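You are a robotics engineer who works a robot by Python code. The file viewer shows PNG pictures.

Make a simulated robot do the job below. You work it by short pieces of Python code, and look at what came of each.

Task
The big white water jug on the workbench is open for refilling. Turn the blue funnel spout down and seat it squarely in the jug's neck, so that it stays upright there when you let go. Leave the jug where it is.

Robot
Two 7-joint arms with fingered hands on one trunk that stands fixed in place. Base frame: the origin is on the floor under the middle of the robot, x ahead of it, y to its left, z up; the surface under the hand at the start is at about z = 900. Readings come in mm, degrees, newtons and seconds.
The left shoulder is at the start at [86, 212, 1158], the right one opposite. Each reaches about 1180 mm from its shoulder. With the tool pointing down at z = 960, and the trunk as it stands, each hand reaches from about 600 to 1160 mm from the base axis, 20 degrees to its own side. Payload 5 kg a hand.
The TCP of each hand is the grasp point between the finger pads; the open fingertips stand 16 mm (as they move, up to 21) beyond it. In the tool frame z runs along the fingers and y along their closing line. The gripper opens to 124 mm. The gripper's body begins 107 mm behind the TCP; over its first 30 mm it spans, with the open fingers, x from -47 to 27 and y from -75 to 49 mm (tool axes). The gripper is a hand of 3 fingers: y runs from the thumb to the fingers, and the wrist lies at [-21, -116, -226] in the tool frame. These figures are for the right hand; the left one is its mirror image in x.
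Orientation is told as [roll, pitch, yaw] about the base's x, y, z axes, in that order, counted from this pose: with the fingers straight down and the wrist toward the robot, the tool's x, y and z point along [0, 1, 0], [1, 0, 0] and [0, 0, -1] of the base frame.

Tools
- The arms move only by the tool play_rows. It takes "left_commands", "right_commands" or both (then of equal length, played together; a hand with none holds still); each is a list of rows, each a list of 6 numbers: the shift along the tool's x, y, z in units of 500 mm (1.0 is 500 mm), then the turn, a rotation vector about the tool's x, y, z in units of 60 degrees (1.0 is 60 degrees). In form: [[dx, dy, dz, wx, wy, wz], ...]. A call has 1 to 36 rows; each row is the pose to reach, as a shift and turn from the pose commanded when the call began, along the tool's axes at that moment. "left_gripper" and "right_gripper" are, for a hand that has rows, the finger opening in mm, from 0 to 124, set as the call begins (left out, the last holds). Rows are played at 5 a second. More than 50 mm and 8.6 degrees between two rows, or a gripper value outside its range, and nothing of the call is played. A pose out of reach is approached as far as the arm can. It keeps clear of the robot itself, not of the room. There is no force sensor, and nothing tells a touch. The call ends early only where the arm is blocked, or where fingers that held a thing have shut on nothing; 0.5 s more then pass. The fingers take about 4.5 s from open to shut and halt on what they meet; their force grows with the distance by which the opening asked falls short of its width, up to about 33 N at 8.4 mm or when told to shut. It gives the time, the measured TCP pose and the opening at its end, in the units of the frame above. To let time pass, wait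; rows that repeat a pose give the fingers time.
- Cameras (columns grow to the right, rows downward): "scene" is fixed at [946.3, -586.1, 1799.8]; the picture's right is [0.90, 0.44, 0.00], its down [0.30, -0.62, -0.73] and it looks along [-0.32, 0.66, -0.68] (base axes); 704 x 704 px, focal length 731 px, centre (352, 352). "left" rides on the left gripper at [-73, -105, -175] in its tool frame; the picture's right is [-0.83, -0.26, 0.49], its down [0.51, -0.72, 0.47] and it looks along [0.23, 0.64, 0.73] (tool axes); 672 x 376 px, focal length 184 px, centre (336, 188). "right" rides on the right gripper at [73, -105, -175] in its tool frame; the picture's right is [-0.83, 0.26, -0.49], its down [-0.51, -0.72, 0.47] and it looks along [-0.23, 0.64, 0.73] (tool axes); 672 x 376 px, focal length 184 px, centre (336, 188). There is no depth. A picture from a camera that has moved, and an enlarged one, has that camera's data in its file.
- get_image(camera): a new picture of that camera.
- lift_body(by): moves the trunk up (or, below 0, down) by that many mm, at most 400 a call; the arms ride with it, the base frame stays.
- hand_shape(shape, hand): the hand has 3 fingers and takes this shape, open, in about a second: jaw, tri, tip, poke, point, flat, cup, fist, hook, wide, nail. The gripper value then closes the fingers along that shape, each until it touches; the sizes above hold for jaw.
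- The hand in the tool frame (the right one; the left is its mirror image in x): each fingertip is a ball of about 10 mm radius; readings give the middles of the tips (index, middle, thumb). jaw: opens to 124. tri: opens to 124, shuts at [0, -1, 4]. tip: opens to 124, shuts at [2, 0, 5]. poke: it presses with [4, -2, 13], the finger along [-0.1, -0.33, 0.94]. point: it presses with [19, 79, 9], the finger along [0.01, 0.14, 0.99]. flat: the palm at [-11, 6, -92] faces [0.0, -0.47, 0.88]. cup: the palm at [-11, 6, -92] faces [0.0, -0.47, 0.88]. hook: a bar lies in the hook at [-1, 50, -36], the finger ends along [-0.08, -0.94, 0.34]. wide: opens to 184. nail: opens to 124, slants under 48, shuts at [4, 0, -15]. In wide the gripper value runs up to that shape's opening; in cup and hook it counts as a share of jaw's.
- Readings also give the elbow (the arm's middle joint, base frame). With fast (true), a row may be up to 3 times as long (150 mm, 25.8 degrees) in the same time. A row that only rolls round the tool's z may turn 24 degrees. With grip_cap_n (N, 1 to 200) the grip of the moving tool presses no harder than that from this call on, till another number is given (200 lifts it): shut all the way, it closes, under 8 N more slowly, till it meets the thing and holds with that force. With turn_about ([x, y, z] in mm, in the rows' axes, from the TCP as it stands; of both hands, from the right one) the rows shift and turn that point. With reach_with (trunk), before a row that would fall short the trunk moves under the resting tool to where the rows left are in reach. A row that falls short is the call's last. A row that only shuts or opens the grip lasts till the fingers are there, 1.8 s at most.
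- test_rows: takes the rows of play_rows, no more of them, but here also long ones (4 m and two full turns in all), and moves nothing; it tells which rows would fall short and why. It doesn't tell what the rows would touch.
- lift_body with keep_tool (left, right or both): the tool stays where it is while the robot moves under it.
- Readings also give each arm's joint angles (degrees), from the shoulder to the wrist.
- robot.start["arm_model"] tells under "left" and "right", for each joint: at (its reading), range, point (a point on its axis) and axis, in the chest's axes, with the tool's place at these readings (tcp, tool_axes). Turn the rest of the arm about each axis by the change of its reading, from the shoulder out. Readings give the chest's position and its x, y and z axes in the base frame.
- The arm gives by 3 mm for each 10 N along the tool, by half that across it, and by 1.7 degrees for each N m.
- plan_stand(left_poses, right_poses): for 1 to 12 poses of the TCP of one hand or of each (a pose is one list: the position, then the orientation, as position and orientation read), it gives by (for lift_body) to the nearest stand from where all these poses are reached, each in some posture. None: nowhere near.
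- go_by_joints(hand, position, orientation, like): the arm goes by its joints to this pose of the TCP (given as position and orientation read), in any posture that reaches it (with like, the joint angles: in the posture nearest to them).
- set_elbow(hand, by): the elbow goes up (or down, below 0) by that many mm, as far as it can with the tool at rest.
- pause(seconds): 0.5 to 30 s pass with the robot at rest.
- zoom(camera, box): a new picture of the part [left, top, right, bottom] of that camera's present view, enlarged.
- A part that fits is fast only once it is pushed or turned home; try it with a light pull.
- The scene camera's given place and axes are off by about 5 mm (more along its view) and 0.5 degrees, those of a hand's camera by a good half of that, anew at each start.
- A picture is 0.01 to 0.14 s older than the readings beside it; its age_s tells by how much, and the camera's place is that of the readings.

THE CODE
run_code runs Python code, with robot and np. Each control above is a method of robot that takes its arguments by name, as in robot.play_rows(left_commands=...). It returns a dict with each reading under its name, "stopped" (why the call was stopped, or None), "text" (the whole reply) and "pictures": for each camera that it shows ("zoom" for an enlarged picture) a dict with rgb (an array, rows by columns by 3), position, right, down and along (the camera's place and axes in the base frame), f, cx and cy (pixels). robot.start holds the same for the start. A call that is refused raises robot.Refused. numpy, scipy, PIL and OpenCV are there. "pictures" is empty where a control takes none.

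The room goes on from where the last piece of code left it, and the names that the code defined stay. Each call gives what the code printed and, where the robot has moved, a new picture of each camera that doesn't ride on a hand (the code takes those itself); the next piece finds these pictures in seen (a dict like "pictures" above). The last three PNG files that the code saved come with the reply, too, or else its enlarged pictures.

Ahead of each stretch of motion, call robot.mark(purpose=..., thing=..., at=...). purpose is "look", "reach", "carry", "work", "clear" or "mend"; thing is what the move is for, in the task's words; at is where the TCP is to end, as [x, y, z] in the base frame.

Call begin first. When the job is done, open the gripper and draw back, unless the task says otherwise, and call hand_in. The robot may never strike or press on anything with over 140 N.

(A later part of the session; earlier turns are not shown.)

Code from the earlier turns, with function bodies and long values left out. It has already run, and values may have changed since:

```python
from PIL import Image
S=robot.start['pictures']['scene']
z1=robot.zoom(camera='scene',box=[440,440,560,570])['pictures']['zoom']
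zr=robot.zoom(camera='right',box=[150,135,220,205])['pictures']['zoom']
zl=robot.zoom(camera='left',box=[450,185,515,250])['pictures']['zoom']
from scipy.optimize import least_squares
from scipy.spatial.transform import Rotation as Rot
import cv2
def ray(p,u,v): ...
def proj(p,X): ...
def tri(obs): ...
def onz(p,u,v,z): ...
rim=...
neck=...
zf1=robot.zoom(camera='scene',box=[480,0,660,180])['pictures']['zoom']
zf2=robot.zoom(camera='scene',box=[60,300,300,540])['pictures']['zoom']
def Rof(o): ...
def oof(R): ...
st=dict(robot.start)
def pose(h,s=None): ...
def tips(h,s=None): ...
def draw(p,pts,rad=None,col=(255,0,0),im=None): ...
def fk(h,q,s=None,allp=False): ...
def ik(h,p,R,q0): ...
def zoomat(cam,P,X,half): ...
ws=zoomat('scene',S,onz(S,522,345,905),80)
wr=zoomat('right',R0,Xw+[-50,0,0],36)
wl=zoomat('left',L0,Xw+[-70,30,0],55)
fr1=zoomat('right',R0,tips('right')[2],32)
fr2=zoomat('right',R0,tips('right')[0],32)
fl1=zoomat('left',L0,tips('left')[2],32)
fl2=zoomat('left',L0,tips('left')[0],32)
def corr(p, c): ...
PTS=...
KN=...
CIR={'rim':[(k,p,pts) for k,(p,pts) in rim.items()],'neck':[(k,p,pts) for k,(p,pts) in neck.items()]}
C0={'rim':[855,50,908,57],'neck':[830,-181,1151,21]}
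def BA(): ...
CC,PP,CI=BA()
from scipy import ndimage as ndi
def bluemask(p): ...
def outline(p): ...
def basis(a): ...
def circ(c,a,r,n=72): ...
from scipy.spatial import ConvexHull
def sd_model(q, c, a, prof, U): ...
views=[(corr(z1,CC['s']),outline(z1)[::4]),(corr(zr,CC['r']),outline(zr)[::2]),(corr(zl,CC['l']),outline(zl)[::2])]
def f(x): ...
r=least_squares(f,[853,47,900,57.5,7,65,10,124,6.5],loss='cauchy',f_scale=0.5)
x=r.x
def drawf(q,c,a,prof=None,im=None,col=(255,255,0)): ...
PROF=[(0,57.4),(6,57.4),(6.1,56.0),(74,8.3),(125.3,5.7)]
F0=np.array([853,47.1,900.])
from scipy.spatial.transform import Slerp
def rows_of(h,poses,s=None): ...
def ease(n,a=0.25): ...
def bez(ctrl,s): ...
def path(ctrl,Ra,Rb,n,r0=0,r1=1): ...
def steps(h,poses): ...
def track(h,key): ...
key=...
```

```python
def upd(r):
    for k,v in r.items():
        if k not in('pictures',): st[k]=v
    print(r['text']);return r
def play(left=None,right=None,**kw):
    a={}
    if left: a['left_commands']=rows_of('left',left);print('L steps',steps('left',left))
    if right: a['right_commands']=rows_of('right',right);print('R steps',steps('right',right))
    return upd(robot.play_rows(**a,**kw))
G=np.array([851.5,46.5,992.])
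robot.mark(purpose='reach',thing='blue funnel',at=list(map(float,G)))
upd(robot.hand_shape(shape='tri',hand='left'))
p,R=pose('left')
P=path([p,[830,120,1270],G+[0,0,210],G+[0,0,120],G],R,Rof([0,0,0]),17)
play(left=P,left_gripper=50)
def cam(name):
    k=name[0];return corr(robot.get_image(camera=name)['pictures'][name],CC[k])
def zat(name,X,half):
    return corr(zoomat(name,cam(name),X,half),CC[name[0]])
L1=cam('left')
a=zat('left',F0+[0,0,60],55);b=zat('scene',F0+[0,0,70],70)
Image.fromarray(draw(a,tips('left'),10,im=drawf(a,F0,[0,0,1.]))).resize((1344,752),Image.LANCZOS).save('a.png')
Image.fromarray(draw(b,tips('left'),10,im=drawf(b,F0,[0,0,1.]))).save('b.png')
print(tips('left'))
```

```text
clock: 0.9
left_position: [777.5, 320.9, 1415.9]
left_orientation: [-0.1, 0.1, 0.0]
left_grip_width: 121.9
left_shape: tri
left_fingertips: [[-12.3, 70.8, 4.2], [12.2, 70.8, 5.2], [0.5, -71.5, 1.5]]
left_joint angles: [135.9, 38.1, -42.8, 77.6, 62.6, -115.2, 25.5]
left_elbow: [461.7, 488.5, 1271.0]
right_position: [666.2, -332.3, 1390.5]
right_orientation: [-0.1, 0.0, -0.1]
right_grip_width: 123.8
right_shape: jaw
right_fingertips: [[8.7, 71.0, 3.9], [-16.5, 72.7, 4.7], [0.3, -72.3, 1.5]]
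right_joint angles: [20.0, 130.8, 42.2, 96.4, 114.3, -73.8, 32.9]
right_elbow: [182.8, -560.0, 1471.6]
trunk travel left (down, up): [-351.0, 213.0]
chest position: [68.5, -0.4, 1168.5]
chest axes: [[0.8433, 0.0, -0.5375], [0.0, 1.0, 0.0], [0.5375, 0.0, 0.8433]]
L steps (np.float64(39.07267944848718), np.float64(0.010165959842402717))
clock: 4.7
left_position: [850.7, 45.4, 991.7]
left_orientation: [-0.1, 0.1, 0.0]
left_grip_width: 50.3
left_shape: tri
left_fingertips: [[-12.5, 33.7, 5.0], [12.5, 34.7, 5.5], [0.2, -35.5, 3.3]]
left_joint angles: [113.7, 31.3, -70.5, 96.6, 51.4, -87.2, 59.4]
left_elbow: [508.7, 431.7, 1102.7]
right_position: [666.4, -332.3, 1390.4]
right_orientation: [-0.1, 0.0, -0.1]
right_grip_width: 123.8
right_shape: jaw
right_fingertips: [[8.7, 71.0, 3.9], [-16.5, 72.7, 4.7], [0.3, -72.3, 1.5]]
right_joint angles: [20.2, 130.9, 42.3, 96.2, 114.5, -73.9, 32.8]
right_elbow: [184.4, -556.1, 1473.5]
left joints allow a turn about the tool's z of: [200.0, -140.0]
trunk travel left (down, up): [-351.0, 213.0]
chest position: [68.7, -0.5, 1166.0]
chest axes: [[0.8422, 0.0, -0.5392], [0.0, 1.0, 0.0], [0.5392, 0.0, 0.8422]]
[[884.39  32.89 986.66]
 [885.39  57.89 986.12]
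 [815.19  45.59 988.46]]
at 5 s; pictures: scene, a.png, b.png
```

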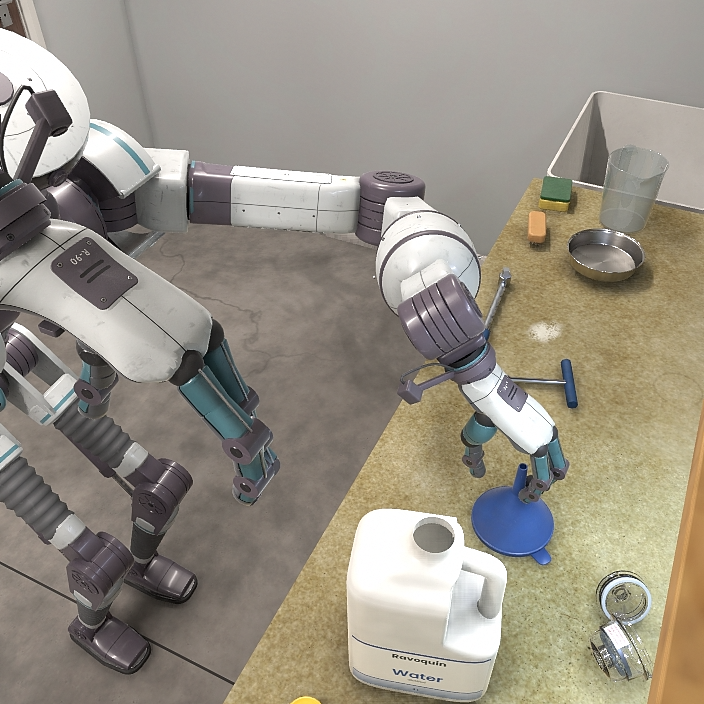

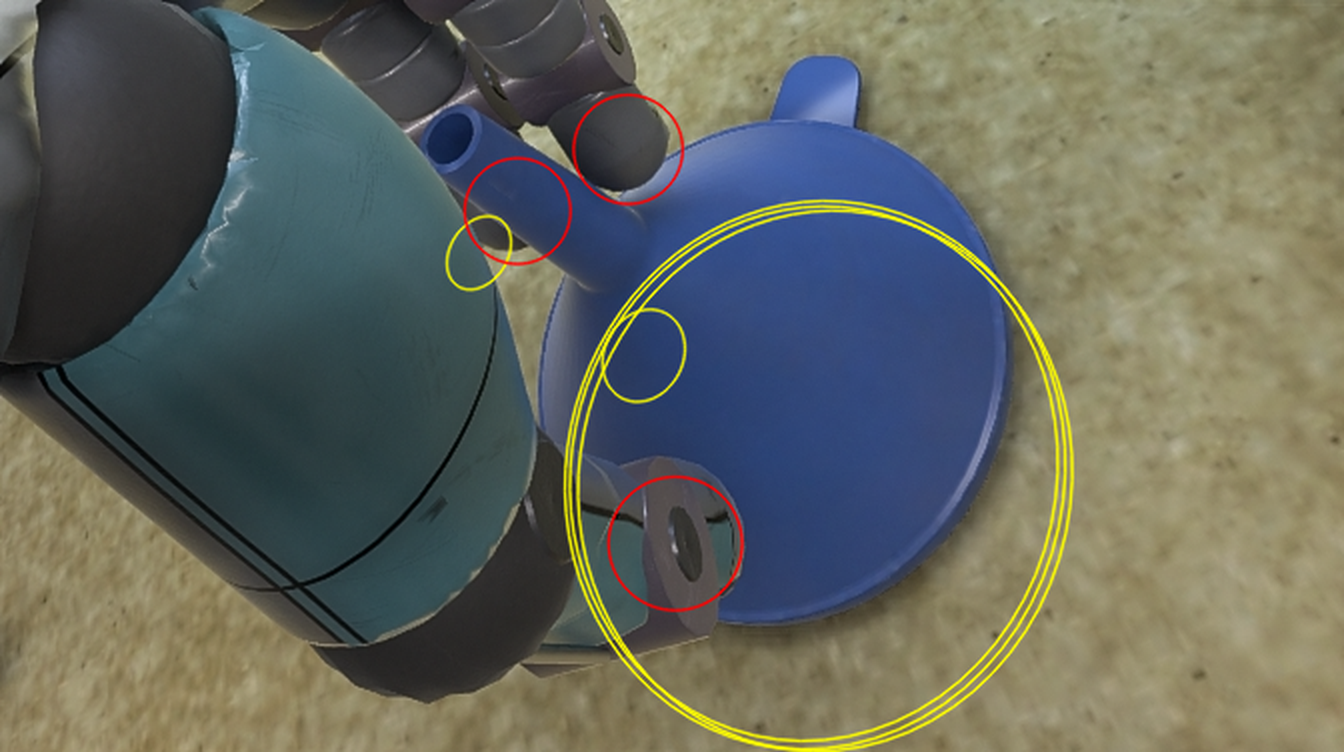

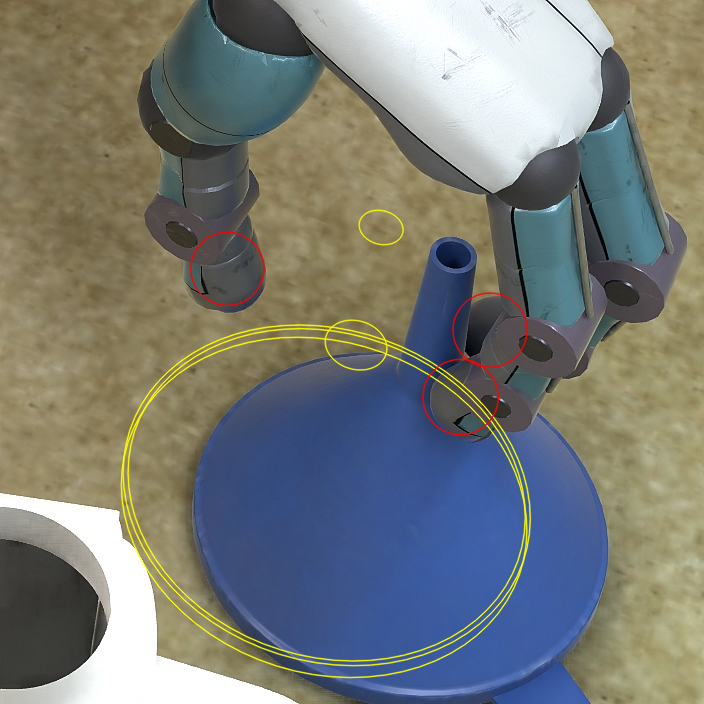

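```python
b=zat('scene',F0+[20,0,50],65);a=zat('left',F0+[20,0,50],55)
def fitf(views,c0,a0,fix=None):
    a0=np.array(a0,float);a0,u,v=basis(a0)
    def ax(x):
        d=a0+u*x[3]/100+v*x[4]/100;return d/np.linalg.norm(d)
    def f(x): return np.concatenate([sd_model(q,x[:3],ax(x),PROF,U) for q,U in views])
    x=np.r_[c0,0,0]
    for fs in (3,1,0.4):
        r=least_squares(f,x,loss='cauchy',f_scale=fs,diff_step=None);x=r.x
    print('fit',x[:3],np.round(ax(x),4).tolist(),'inliers',(np.abs(r.fun)<0.7).mean().round(2))
    return x[:3],ax(x)
c,ax=fitf([(b,outline(b)[::4]),(a,outline(a)[::3])],F0+[20,2,0],[0,0,1])
Image.fromarray(drawf(a,c,ax)).resize((1344,752),Image.LANCZOS).save('a.png')
Image.fromarray(drawf(b,c,ax)).save('b.png')
print(c+ax*87)
S1=robot.get_image(camera='scene')['pictures']['scene']
Image.fromarray(np.clip(np.abs(S1['rgb'].astype(int)-S['rgb'])*3,0,255).astype(np.uint8)).save('c.png')
```

```text
fit [875.47  44.75 902.45] [-0.0212, 0.0068, 0.9998] inliers 0.49
[873.63  45.34 989.43]
at 5 s; pictures: a.png, b.png, c.png
```

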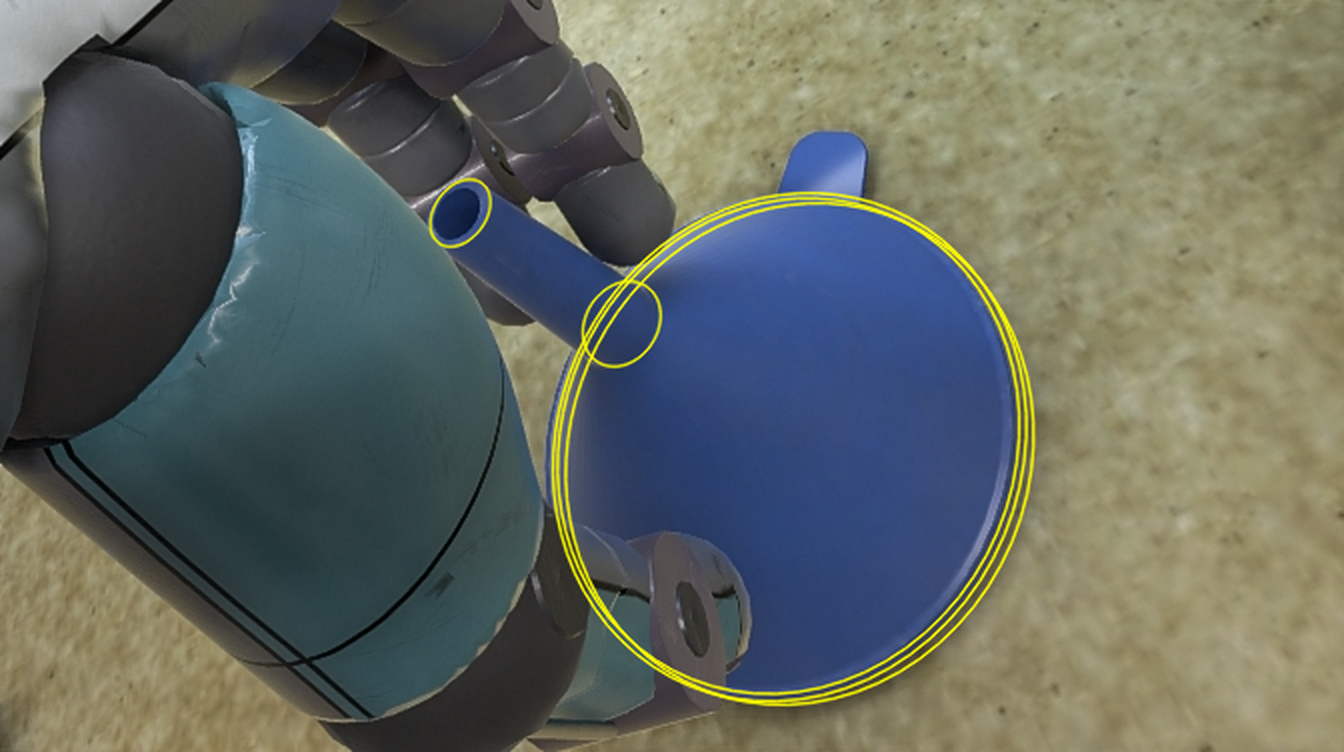

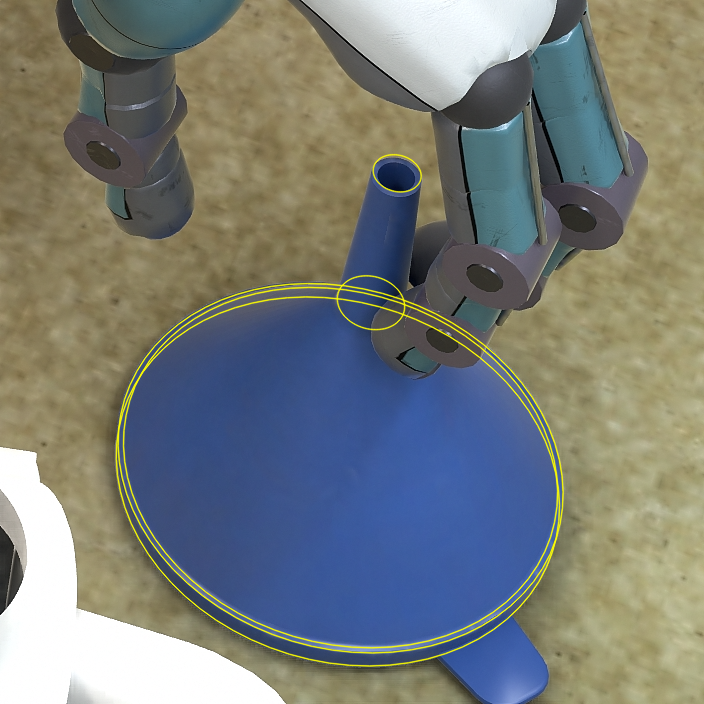

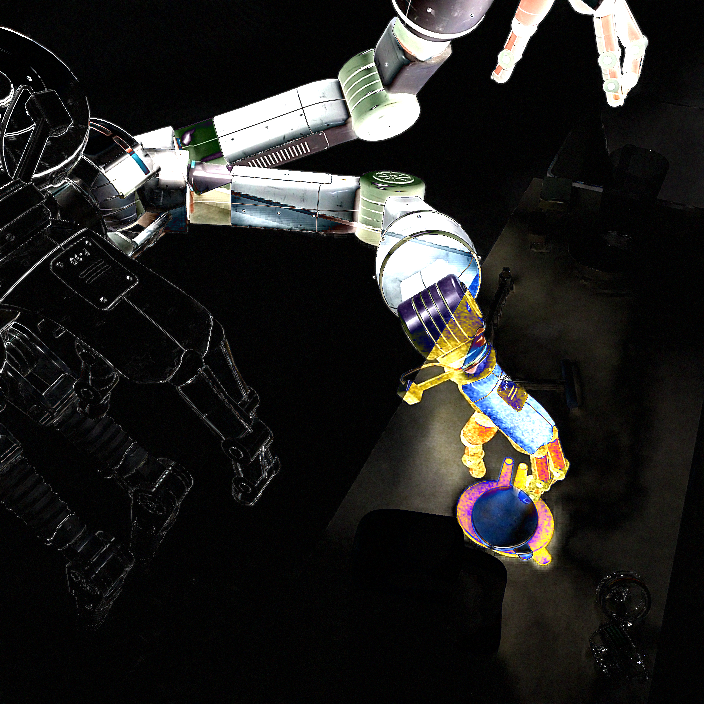

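```python
G=np.array([871.5,45.5,992.5])
robot.mark(purpose='reach',thing='blue funnel',at=list(map(float,G)))
p,R=pose('left')
play(left=path([p,G],R,Rof([0,0,0]),4))
b=zat('scene',F0+[20,0,50],65);a=zat('left',F0+[20,0,50],55)
c,ax=fitf([(b,outline(b)[::4]),(a,outline(a)[::3])],c,[0,0,1])
Image.fromarray(draw(a,tips('left'),10,im=drawf(a,c,ax))).resize((1344,752),Image.LANCZOS).save('a.png')
Image.fromarray(draw(b,tips('left'),10,im=drawf(b,c,ax))).save('b.png')
print(c+ax*87,tips('left'))
```

```text
L steps (np.float64(6.359334692934813), np.float64(0.04320532933021144))
clock: 6.0
left_position: [872.9, 46.1, 992.1]
left_orientation: [0.4, -0.3, 0.0]
left_grip_width: 49.6
left_shape: tri
left_fingertips: [[-12.5, 33.7, 5.0], [12.3, 34.4, 5.4], [0.2, -35.5, 3.3]]
left_joint angles: [114.1, 30.1, -71.1, 92.8, 51.2, -85.4, 57.5]
left_elbow: [514.1, 422.4, 1106.3]
right_position: [666.2, -332.4, 1390.3]
right_orientation: [-0.1, 0.0, -0.1]
right_grip_width: 123.8
right_shape: jaw
right_fingertips: [[8.7, 71.0, 3.9], [-16.5, 72.7, 4.7], [0.3, -72.3, 1.5]]
right_joint angles: [20.0, 130.8, 42.1, 96.5, 114.3, -73.7, 32.9]
right_elbow: [182.6, -554.8, 1477.1]
left joints allow a turn about the tool's z of: [150.0, -140.0]
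trunk travel left (down, up): [-351.0, 213.0]
chest position: [69.3, 0.8, 1168.0]
chest axes: [[0.8436, 0.0, -0.537], [0.0, 1.0, 0.0], [0.537, 0.0, 0.8436]]
fit [873.94  46.94 899.75] [0.0004, 0.0014, 1.0] inliers 0.45
[873.97  47.06 986.75] [[906.63  33.64 987.19]
 [907.33  58.44 986.97]
 [837.42  46.32 988.62]]
at 6 s; pictures: scene, a.png, b.png
```

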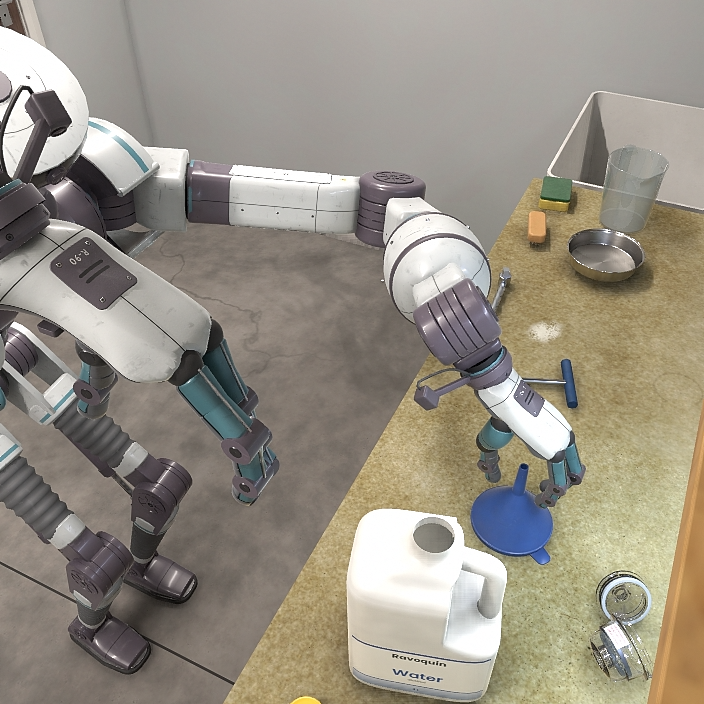

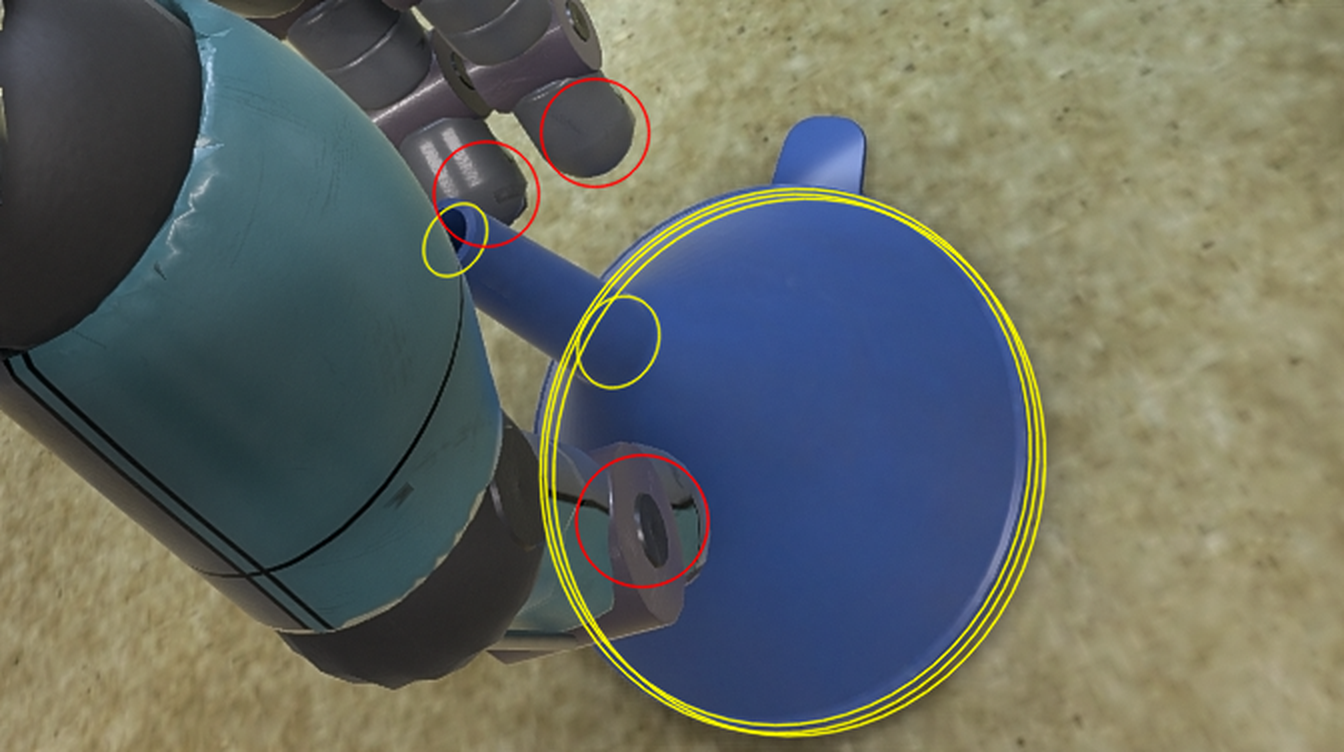

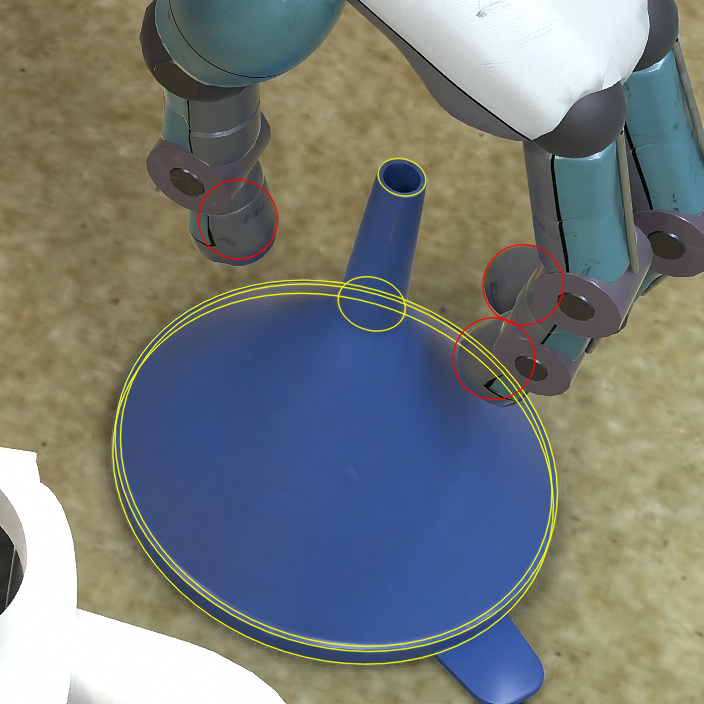

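```python
upd(robot.play_rows(left_commands=[[0]*6],left_gripper=0,grip_cap_n=16))
b=zat('scene',F0+[20,0,50],65);a=zat('left',F0+[20,0,50],55)
c,ax=fitf([(b,outline(b)[::4]),(a,outline(a)[::3])],c,[0,0,1])
Image.fromarray(draw(a,tips('left'),10,im=drawf(a,c,ax))).resize((1344,752),Image.LANCZOS).save('a.png')
Image.fromarray(draw(b,tips('left'),10,im=drawf(b,c,ax))).save('b.png')
print(c+ax*87,tips('left'))
```

```text
clock: 8.2
left_position: [873.3, 46.1, 992.0]
left_orientation: [0.3, -0.3, 0.0]
left_grip_width: 6.4
left_shape: tri
left_fingertips: [[-11.4, 7.0, 5.1], [12.7, 12.2, 5.4], [-0.3, -17.1, 3.2]]
left_joint angles: [114.1, 30.1, -71.1, 92.7, 51.1, -85.4, 57.5]
left_elbow: [514.1, 422.4, 1106.3]
right_position: [666.2, -332.3, 1390.5]
right_orientation: [-0.1, 0.0, -0.1]
right_grip_width: 123.8
right_shape: jaw
right_fingertips: [[8.7, 71.0, 3.9], [-16.5, 72.7, 4.7], [0.3, -72.3, 1.5]]
right_joint angles: [20.0, 130.8, 42.1, 96.5, 114.3, -73.7, 32.9]
right_elbow: [182.6, -554.8, 1477.1]
left joints allow a turn about the tool's z of: [150.0, -140.0]
trunk travel left (down, up): [-351.0, 213.0]
chest position: [69.4, 0.8, 1168.0]
chest axes: [[0.8435, 0.0, -0.5371], [0.0, 1.0, 0.0], [0.5371, 0.0, 0.8435]]
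fit [872.86  48.73 899.34] [0.0019, -0.0016, 1.0] inliers 0.46
[873.03  48.59 986.34] [[880.33  34.73 986.88]
 [885.53  58.83 986.73]
 [856.22  45.82 988.71]]
at 8 s; pictures: scene, a.png, b.png
```

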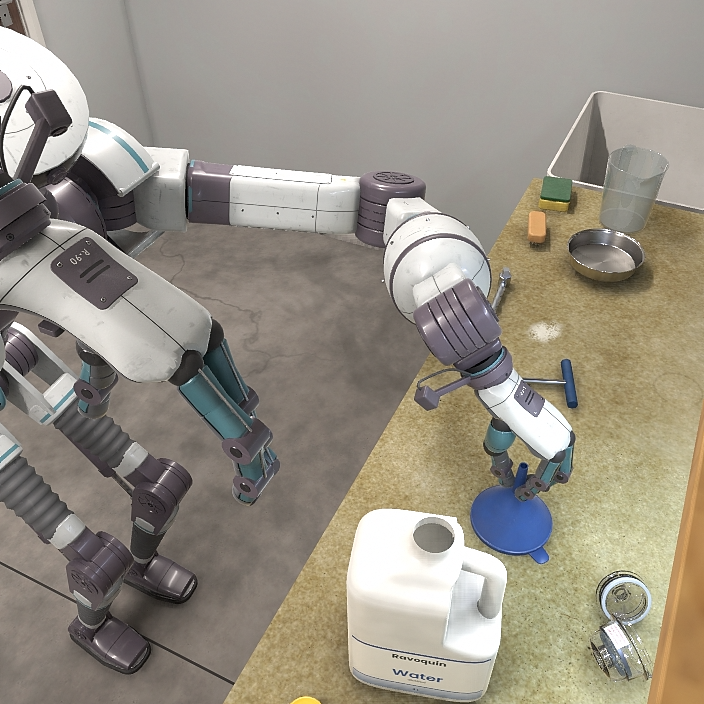

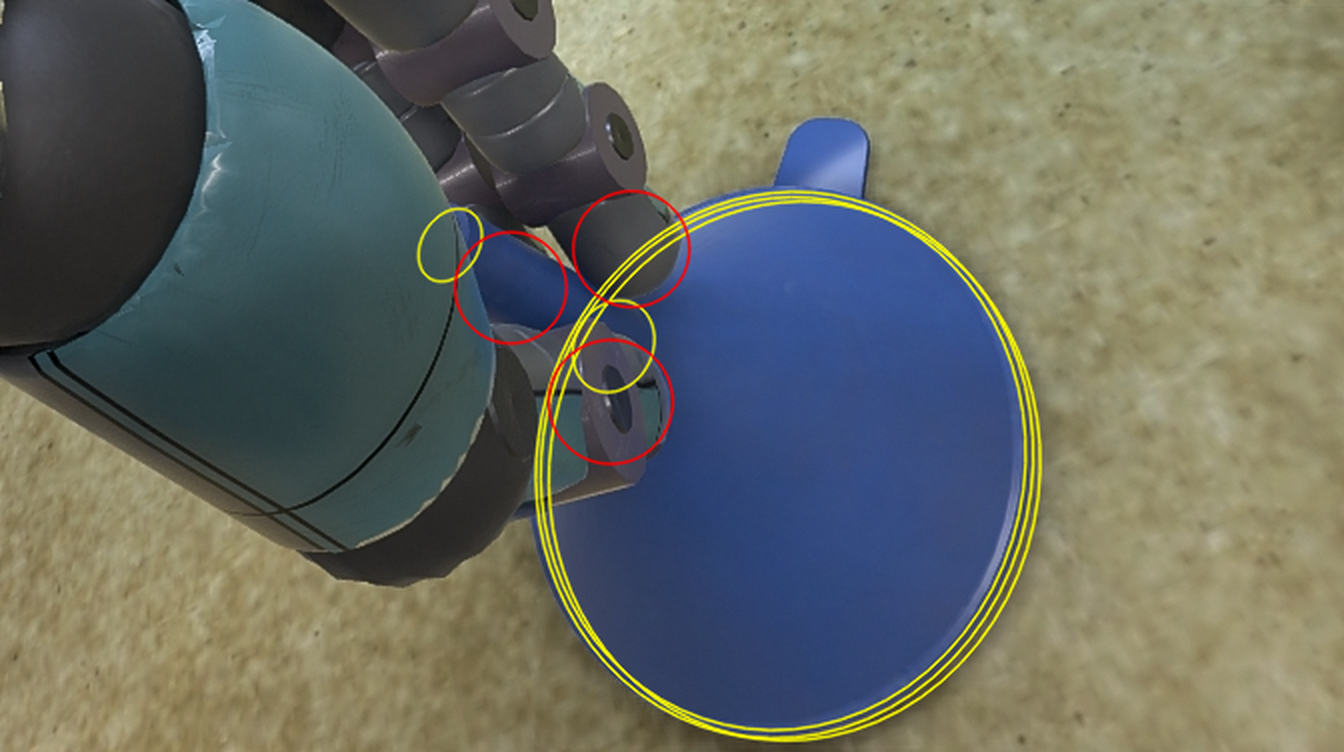

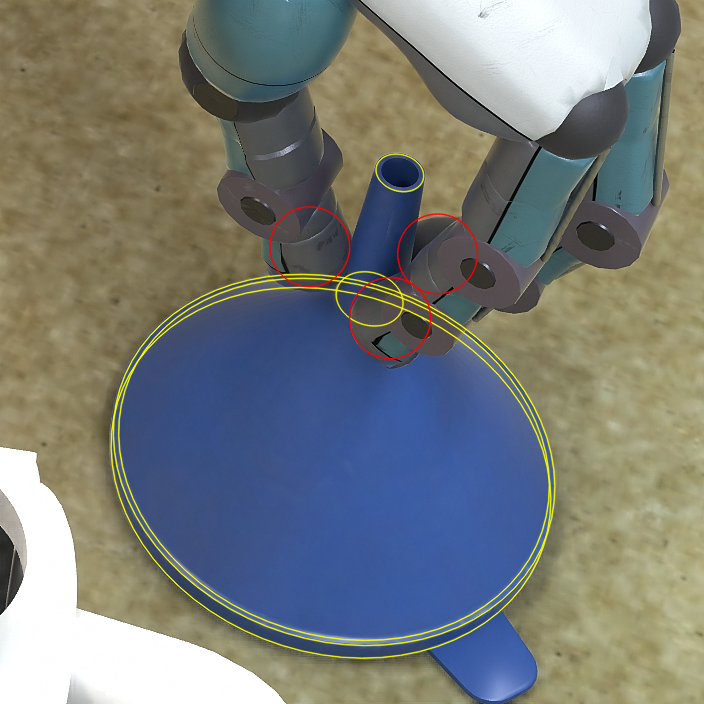

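```python
pL,RL=pose('left');cL=RL.T@(c-pL);aL=RL.T@ax;print(cL,aL)
HL=np.array([800,95,1300.]);HR=np.array([800,-65,1300.])
PL=path([pL,pL+[0,0,130],[830,85,1250],HL],RL,Rof([-90,-15,0]),24,r0=0.1)
pR,RR=pose('right')
PR=path([pR,[760,-260,1340],[800,-170,1300],HR],RR,Rof([90,10,0]),24)
print(steps('left',PL),steps('right',PR))
t=robot.test_rows(left_commands=rows_of('left',PL),right_commands=rows_of('right',PR))['text'];print(t)
assert 'every row is in reach' in t
robot.mark(purpose='carry',thing='blue funnel',at=list(map(float,HL)))
play(left=PL,right=PR)
pL,RL=pose('left');c=pL+RL@cL;ax=RL@aL;print(c,ax)
b=zat('scene',c+ax*30,100);a=zat('left',c+ax*50,55);d=zat('right',c,60)
Image.fromarray(np.hstack([drawf(a,c,ax),drawf(d,c,ax)])).save('a.png')
Image.fromarray(draw(b,np.vstack([tips('left'),tips('right')]),10,im=drawf(b,c,ax))).save('b.png')
```

```text
[ 2.15 -0.92 92.67] [ 0.    0.01 -1.  ]
(np.float64(16.49439284994634), np.float64(6.436577308273241)) (np.float64(16.601674004131574), np.float64(4.609391896675318))
every row is in reach
left fingertips at the last pose, as now bent (base frame): [[803.0, 91.0, 1314.0], [814.0, 91.0, 1292.0], [783.0, 93.0, 1296.0]]
right fingertips at the last pose, as now bent (base frame): [[871.0, -60.0, 1297.0], [868.0, -59.0, 1272.0], [729.0, -62.0, 1313.0]]
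L steps (np.float64(16.49439284994634), np.float64(6.436577308273241))
R steps (np.float64(16.601674004131574), np.float64(4.609391896675318))
clock: 13.5
left_position: [800.1, 96.3, 1300.7]
left_orientation: [-90.1, -15.2, 0.2]
left_grip_width: 4.9
left_shape: tri
left_fingertips: [[-12.0, 5.7, 3.9], [13.6, 12.1, 5.2], [-0.4, -15.9, 3.9]]
left_joint angles: [87.6, 41.6, -26.8, 104.0, 94.1, -33.7, 58.4]
left_elbow: [408.1, 516.9, 974.4]
right_position: [800.9, -63.5, 1299.3]
right_orientation: [89.9, 10.1, 0.2]
right_grip_width: 123.8
right_shape: jaw
right_fingertips: [[8.7, 71.0, 3.9], [-16.5, 72.7, 4.7], [0.3, -72.3, 1.5]]
right_joint angles: [-33.1, 123.9, 75.5, 104.8, 141.2, -10.6, 61.1]
right_elbow: [359.6, -590.9, 1269.9]
left joints allow a turn about the tool's z of: [190.0, -160.0]
right joints allow a turn about the tool's z of: [140.0, -20.0]
trunk travel left (down, up): [-351.0, 213.0]
chest position: [69.3, 0.9, 1167.9]
chest axes: [[0.8435, 0.0, -0.5371], [0.0, 1.0, -0.0001], [0.5371, 0.0001, 0.8435]]
[ 800.05    3.63 1298.54] [ 0.  1. -0.]
at 14 s; pictures: scene, a.png, b.png
```

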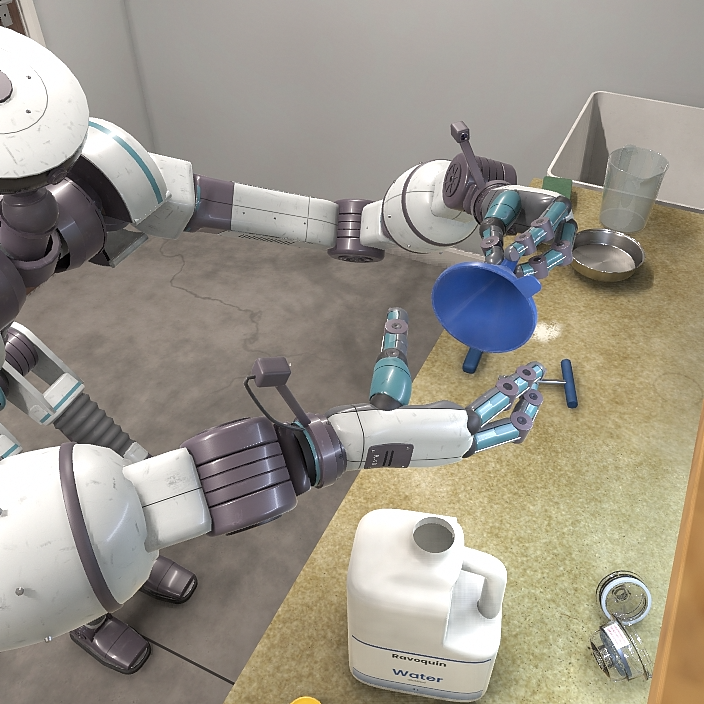

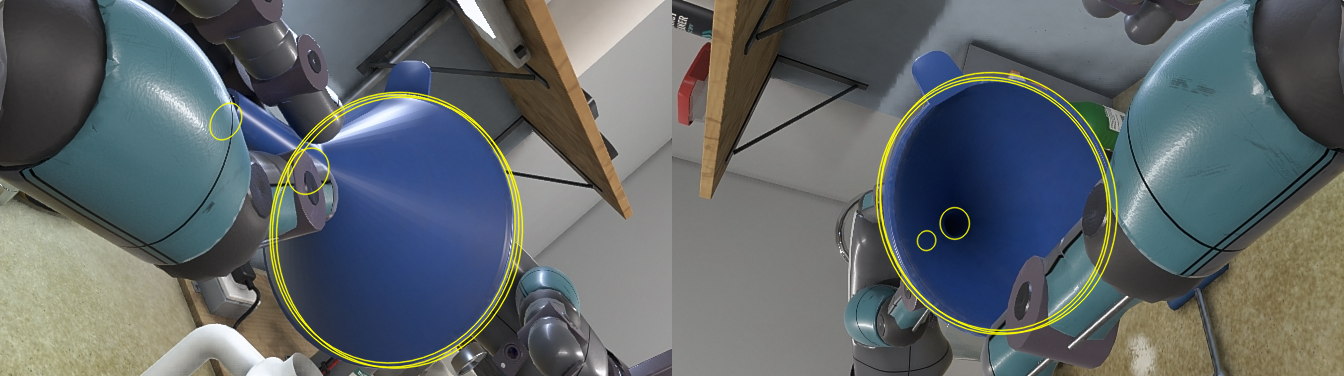

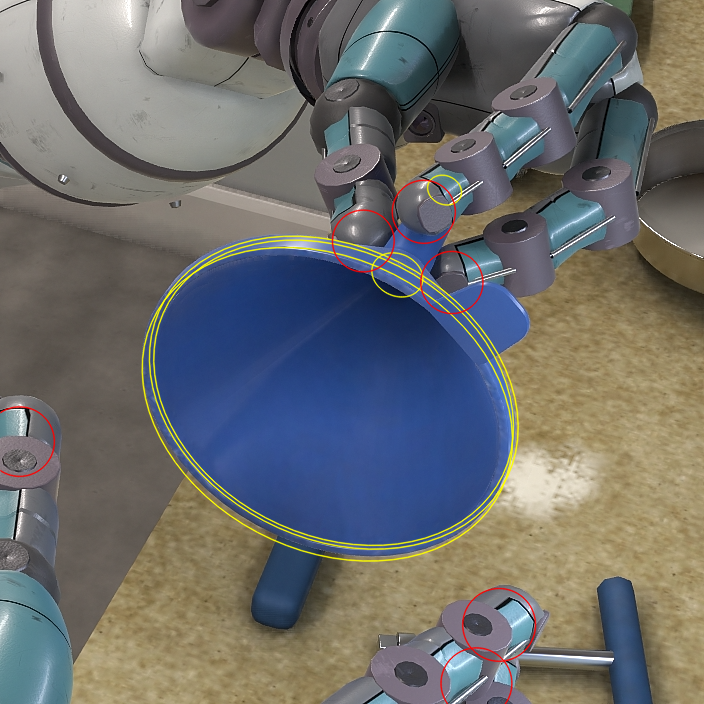

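```python
V=[(b,outline(b)[::4]),(a,outline(a)[::3]),(d,outline(d)[::3])]
c1,ax1=fitf(V,c,ax)
for i in range(3): fitf([V[j] for j in range(3) if j!=i],c,ax)
Image.fromarray(np.hstack([drawf(a,c1,ax1),drawf(d,c1,ax1)])).resize((2016,564),Image.LANCZOS).save('a.png')
b2=zat('scene',c+[0,-40,0],100)
Image.fromarray(draw(b2,np.vstack([tips('left'),tips('right')]),10,im=drawf(b2,c1,ax1))).save('b.png')
pR,RR=pose('right');print(RR.T@(c1-pR),RR.T@ax1)
```

```text
fit [ 800.15    7.19 1297.02] [0.0419, 0.9988, 0.0264] inliers 0.26
fit [ 800.62    6.74 1296.77] [0.0302, 0.999, 0.0322] inliers 0.29
fit [ 798.92    6.05 1297.55] [0.0258, 0.9995, 0.0206] inliers 0.46
fit [ 799.01    5.55 1298.03] [0.0304, 0.9992, 0.0256] inliers 0.32
[-2.21 -0.1  70.7 ] [0.04 0.04 1.  ]
at 14 s; pictures: b.png
```

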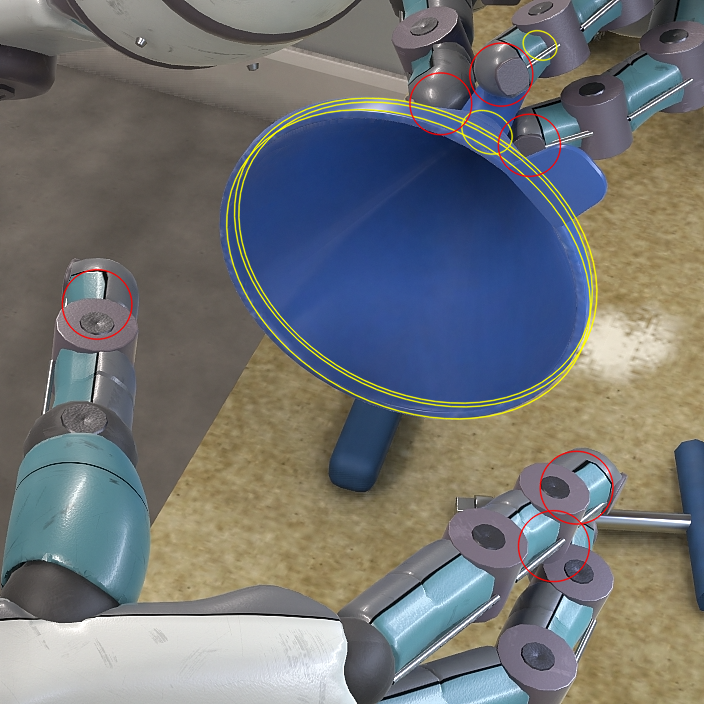

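```python
def align(R,frm,to):
    frm=frm/np.linalg.norm(frm);to=np.array(to,float)/np.linalg.norm(to)
    w=np.cross(frm,to);s=np.linalg.norm(w)
    return R if s<1e-9 else Rot.from_rotvec(w/s*np.arctan2(s,frm@to)).as_matrix()@R
c=np.array([799.2,5.8,1297.6]);ax=np.array([0.028,0.999,0.022]);ax/=np.linalg.norm(ax)
pR,RR=pose('right');RG=align(RR,RR[:,2],ax);PG=c-RG@np.array([-2.5,-0.2,-0.5]);print(PG,oof(RG))
robot.mark(purpose='reach',thing='blue funnel',at=list(map(float,PG)))
play(right=path([pR,PG-ax*35,PG],RR,RG,10,r1=0.6))
b=zat('scene',c,80);a=zat('left',c,55);d=zat('right',c,75)
c1,ax1=fitf([(b,outline(b)[::4]),(a,outline(a)[::3]),(d,outline(d)[::3])],c,ax)
pR,RR=pose('right');print(RR.T@(c1-pR),RR.T@ax1)
Image.fromarray(np.vstack([a['rgb'],d['rgb']])).resize((1344,1504),Image.LANCZOS).save('a.png')
Image.fromarray(b['rgb']).resize((1056,1056),Image.LANCZOS).save('b.png')
```

```text
[ 799.85    6.23 1300.04] [91.28 10.12 -1.38]
R steps (np.float64(8.525284626503105), np.float64(0.5730223039804176))
clock: 15.9
left_position: [800.3, 96.0, 1300.5]
left_orientation: [-90.1, -15.1, 0.2]
left_grip_width: 4.9
left_shape: tri
left_fingertips: [[-12.0, 5.7, 3.9], [13.6, 12.1, 5.2], [-0.4, -15.9, 3.9]]
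left_joint angles: [87.6, 41.5, -26.7, 104.0, 94.1, -33.7, 58.3]
left_elbow: [408.1, 515.5, 974.5]
right_position: [798.6, 5.4, 1300.7]
right_orientation: [91.3, 10.2, -1.3]
right_grip_width: 123.8
right_shape: jaw
right_fingertips: [[8.7, 71.0, 3.9], [-16.5, 72.7, 4.7], [0.3, -72.3, 1.5]]
right_joint angles: [-24.4, 131.7, 63.9, 107.2, 141.6, 1.5, 67.7]
right_elbow: [383.2, -549.2, 1329.6]
right joints allow a turn about the tool's z of: [120.0, -140.0]
trunk travel left (down, up): [-351.0, 213.0]
chest position: [69.5, 0.7, 1167.8]
chest axes: [[0.8434, 0.0, -0.5372], [0.0, 1.0, 0.0001], [0.5372, -0.0001, 0.8434]]
fit [ 799.37    5.07 1297.38] [0.0303, 0.9991, 0.0293] inliers 0.26
[-3.12  1.35 -0.38] [0.01 0.   1.  ]
at 16 s; pictures: scene, a.png, b.png
```

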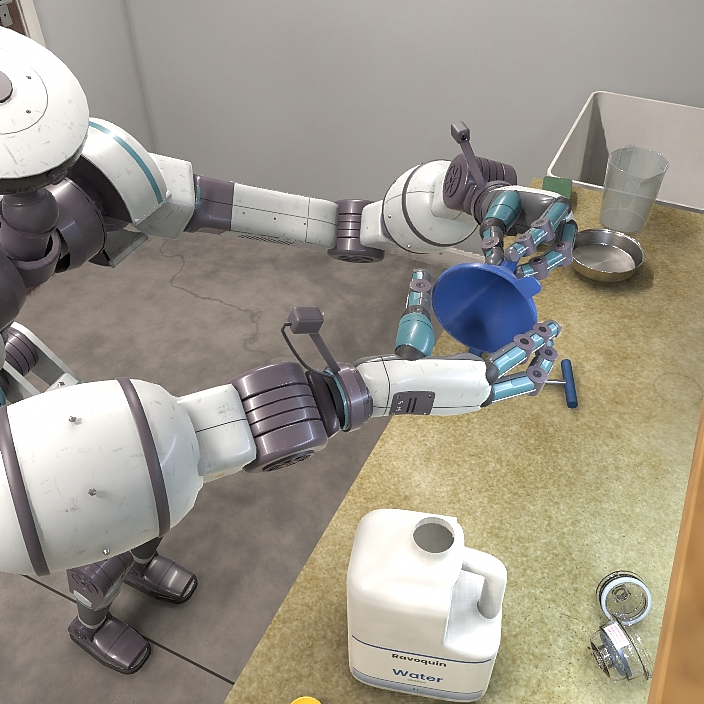

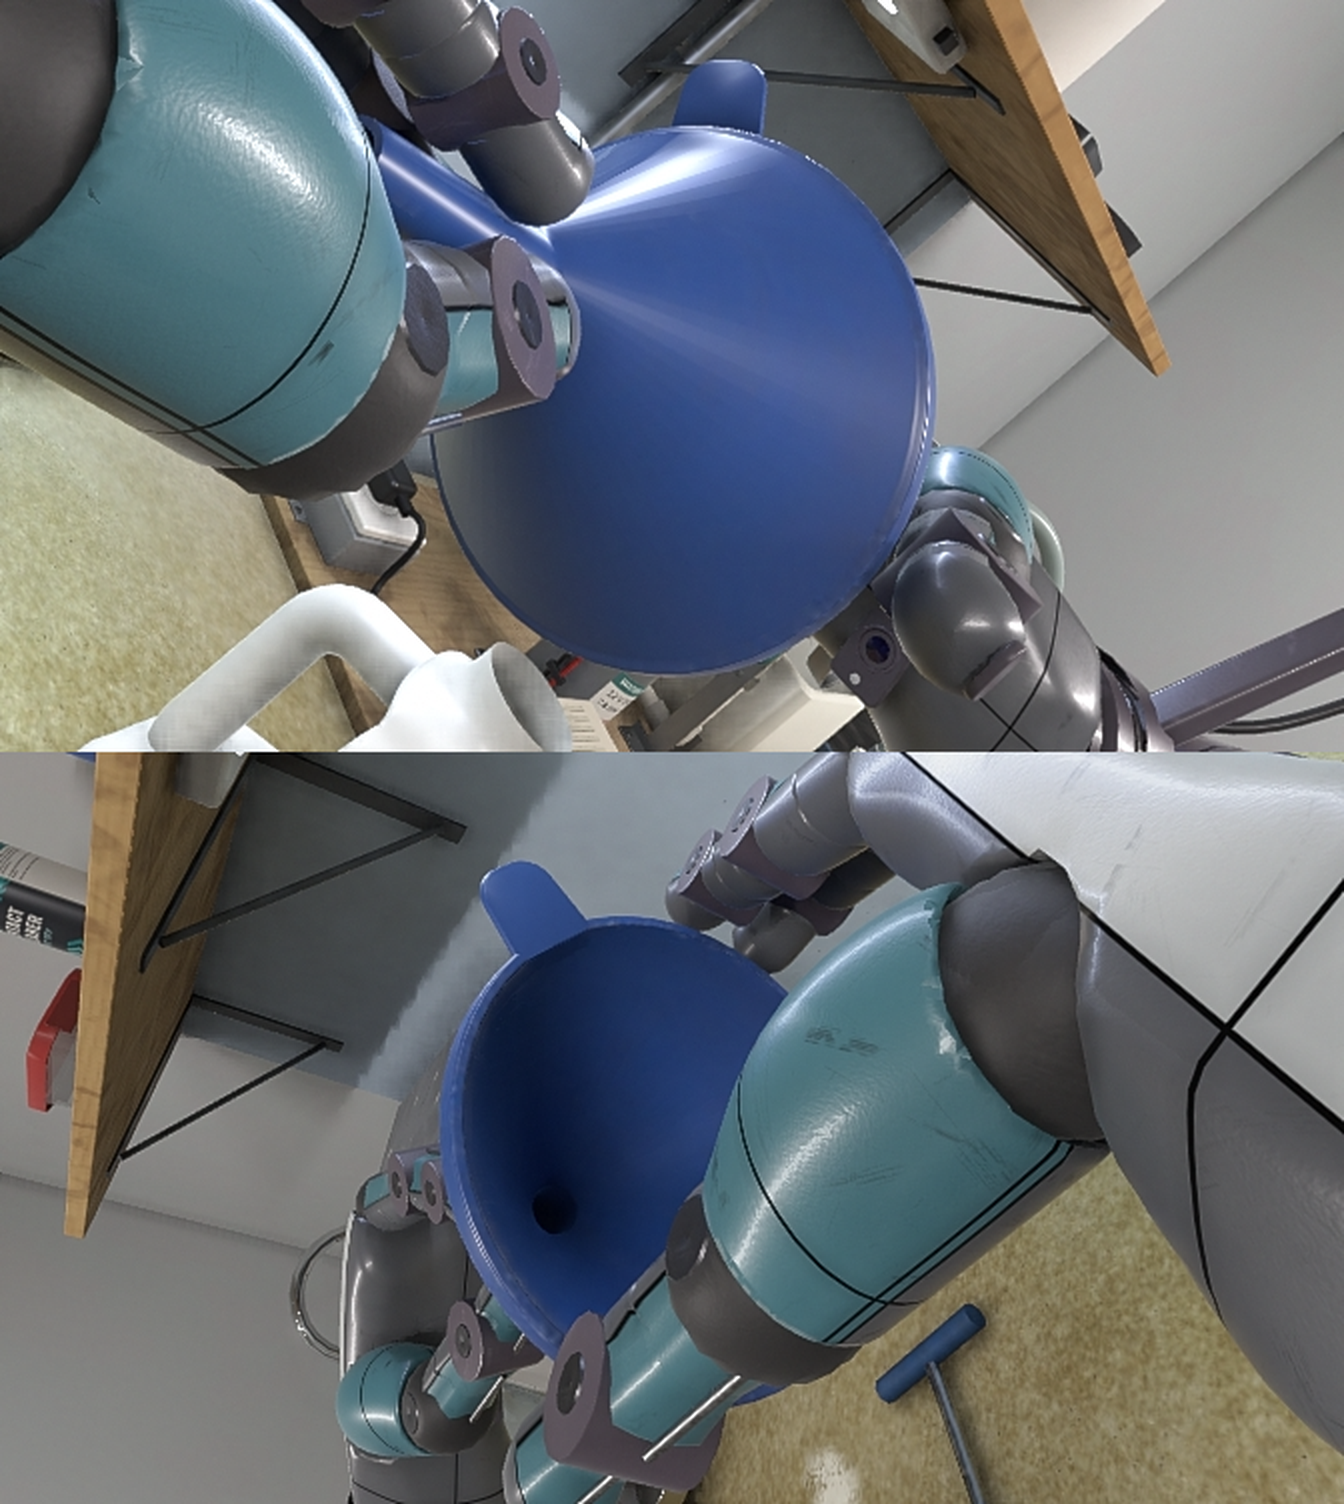

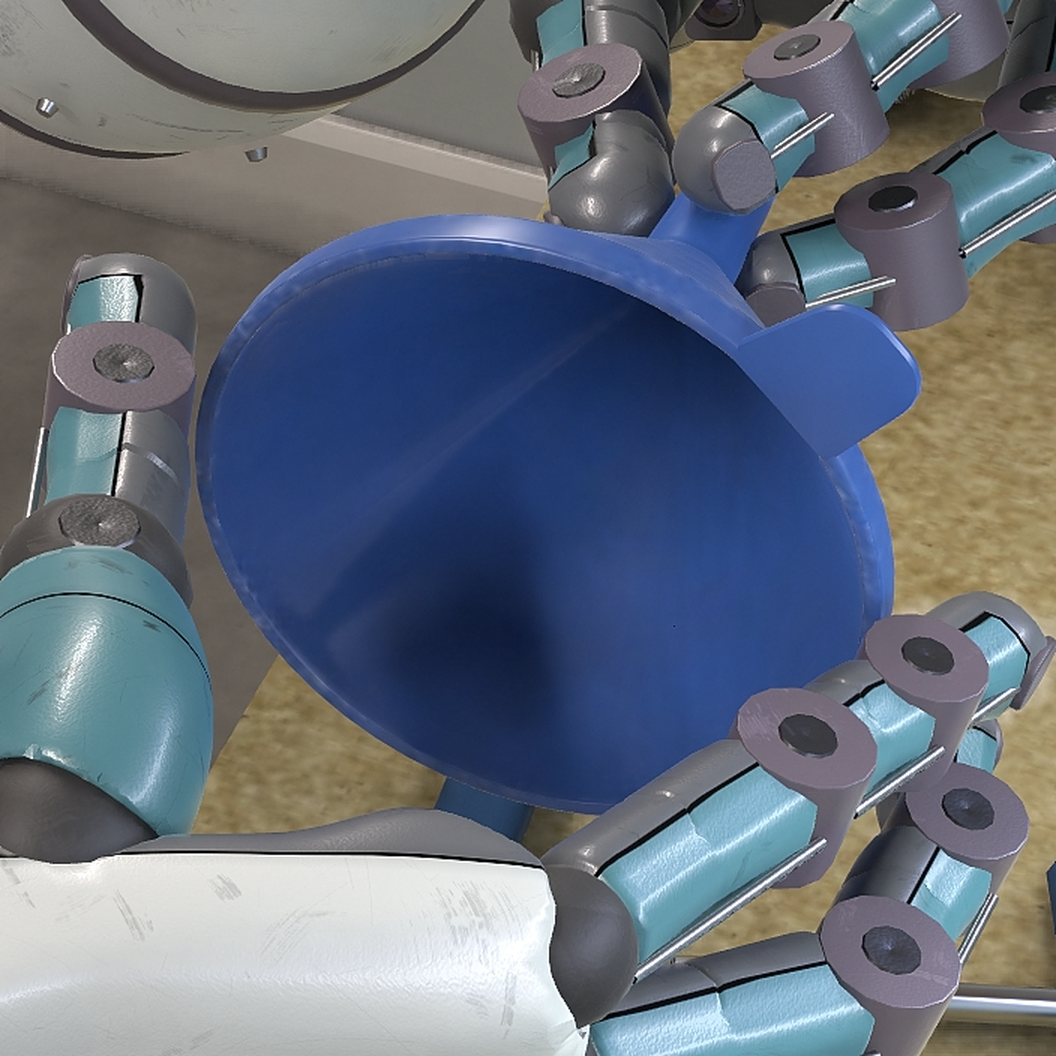

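```python
upd(robot.play_rows(right_commands=[[0]*6],right_gripper=95,grip_cap_n=12))
b=zat('scene',c,80);a=zat('left',c,55);d=zat('right',c,75)
c1,ax1=fitf([(b,outline(b)[::4]),(a,outline(a)[::3]),(d,outline(d)[::3])],c,ax)
pR,RR=pose('right');print(RR.T@(c1-pR),RR.T@ax1)
for t in tips('right'):
    v=t-c1;print('h',round(v@ax1,1),'r',round(np.linalg.norm(np.cross(v,ax1)),1))
Image.fromarray(np.vstack([a['rgb'],d['rgb']])).resize((1008,1128),Image.LANCZOS).save('a.png')
Image.fromarray(b['rgb']).resize((1056,1056),Image.LANCZOS).save('b.png')
```

```text
clock: 17.3
left_position: [800.3, 96.0, 1300.6]
left_orientation: [-90.1, -15.2, 0.2]
left_grip_width: 4.5
left_shape: tri
left_fingertips: [[-12.0, 5.7, 3.9], [13.6, 12.1, 5.2], [-0.4, -15.9, 3.9]]
left_joint angles: [87.6, 41.5, -26.8, 104.0, 94.1, -33.7, 58.3]
left_elbow: [408.1, 515.5, 974.5]
right_position: [798.5, 5.4, 1300.9]
right_orientation: [91.3, 10.3, -1.3]
right_grip_width: 108.4
right_shape: jaw
right_fingertips: [[8.1, 61.5, 6.5], [-15.6, 62.2, 5.0], [-0.4, -62.0, 4.4]]
right_joint angles: [-24.5, 131.7, 63.9, 107.2, 141.6, 1.4, 67.7]
right_elbow: [383.2, -549.2, 1329.6]
right joints allow a turn about the tool's z of: [120.0, -140.0]
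trunk travel left (down, up): [-351.0, 213.0]
chest position: [69.4, 0.8, 1167.8]
chest axes: [[0.8434, 0.0, -0.5372], [0.0, 1.0, 0.0], [0.5372, 0.0, 0.8434]]
fit [ 801.98    4.71 1295.99] [0.0057, 0.9988, 0.0479] inliers 0.2
[-4.19  4.32 -0.71] [ 0.02 -0.03  1.  ]
h 6.0 r 58.6
h 4.0 r 59.1
h 6.9 r 66.3
at 17 s; pictures: scene, a.png, b.png
```

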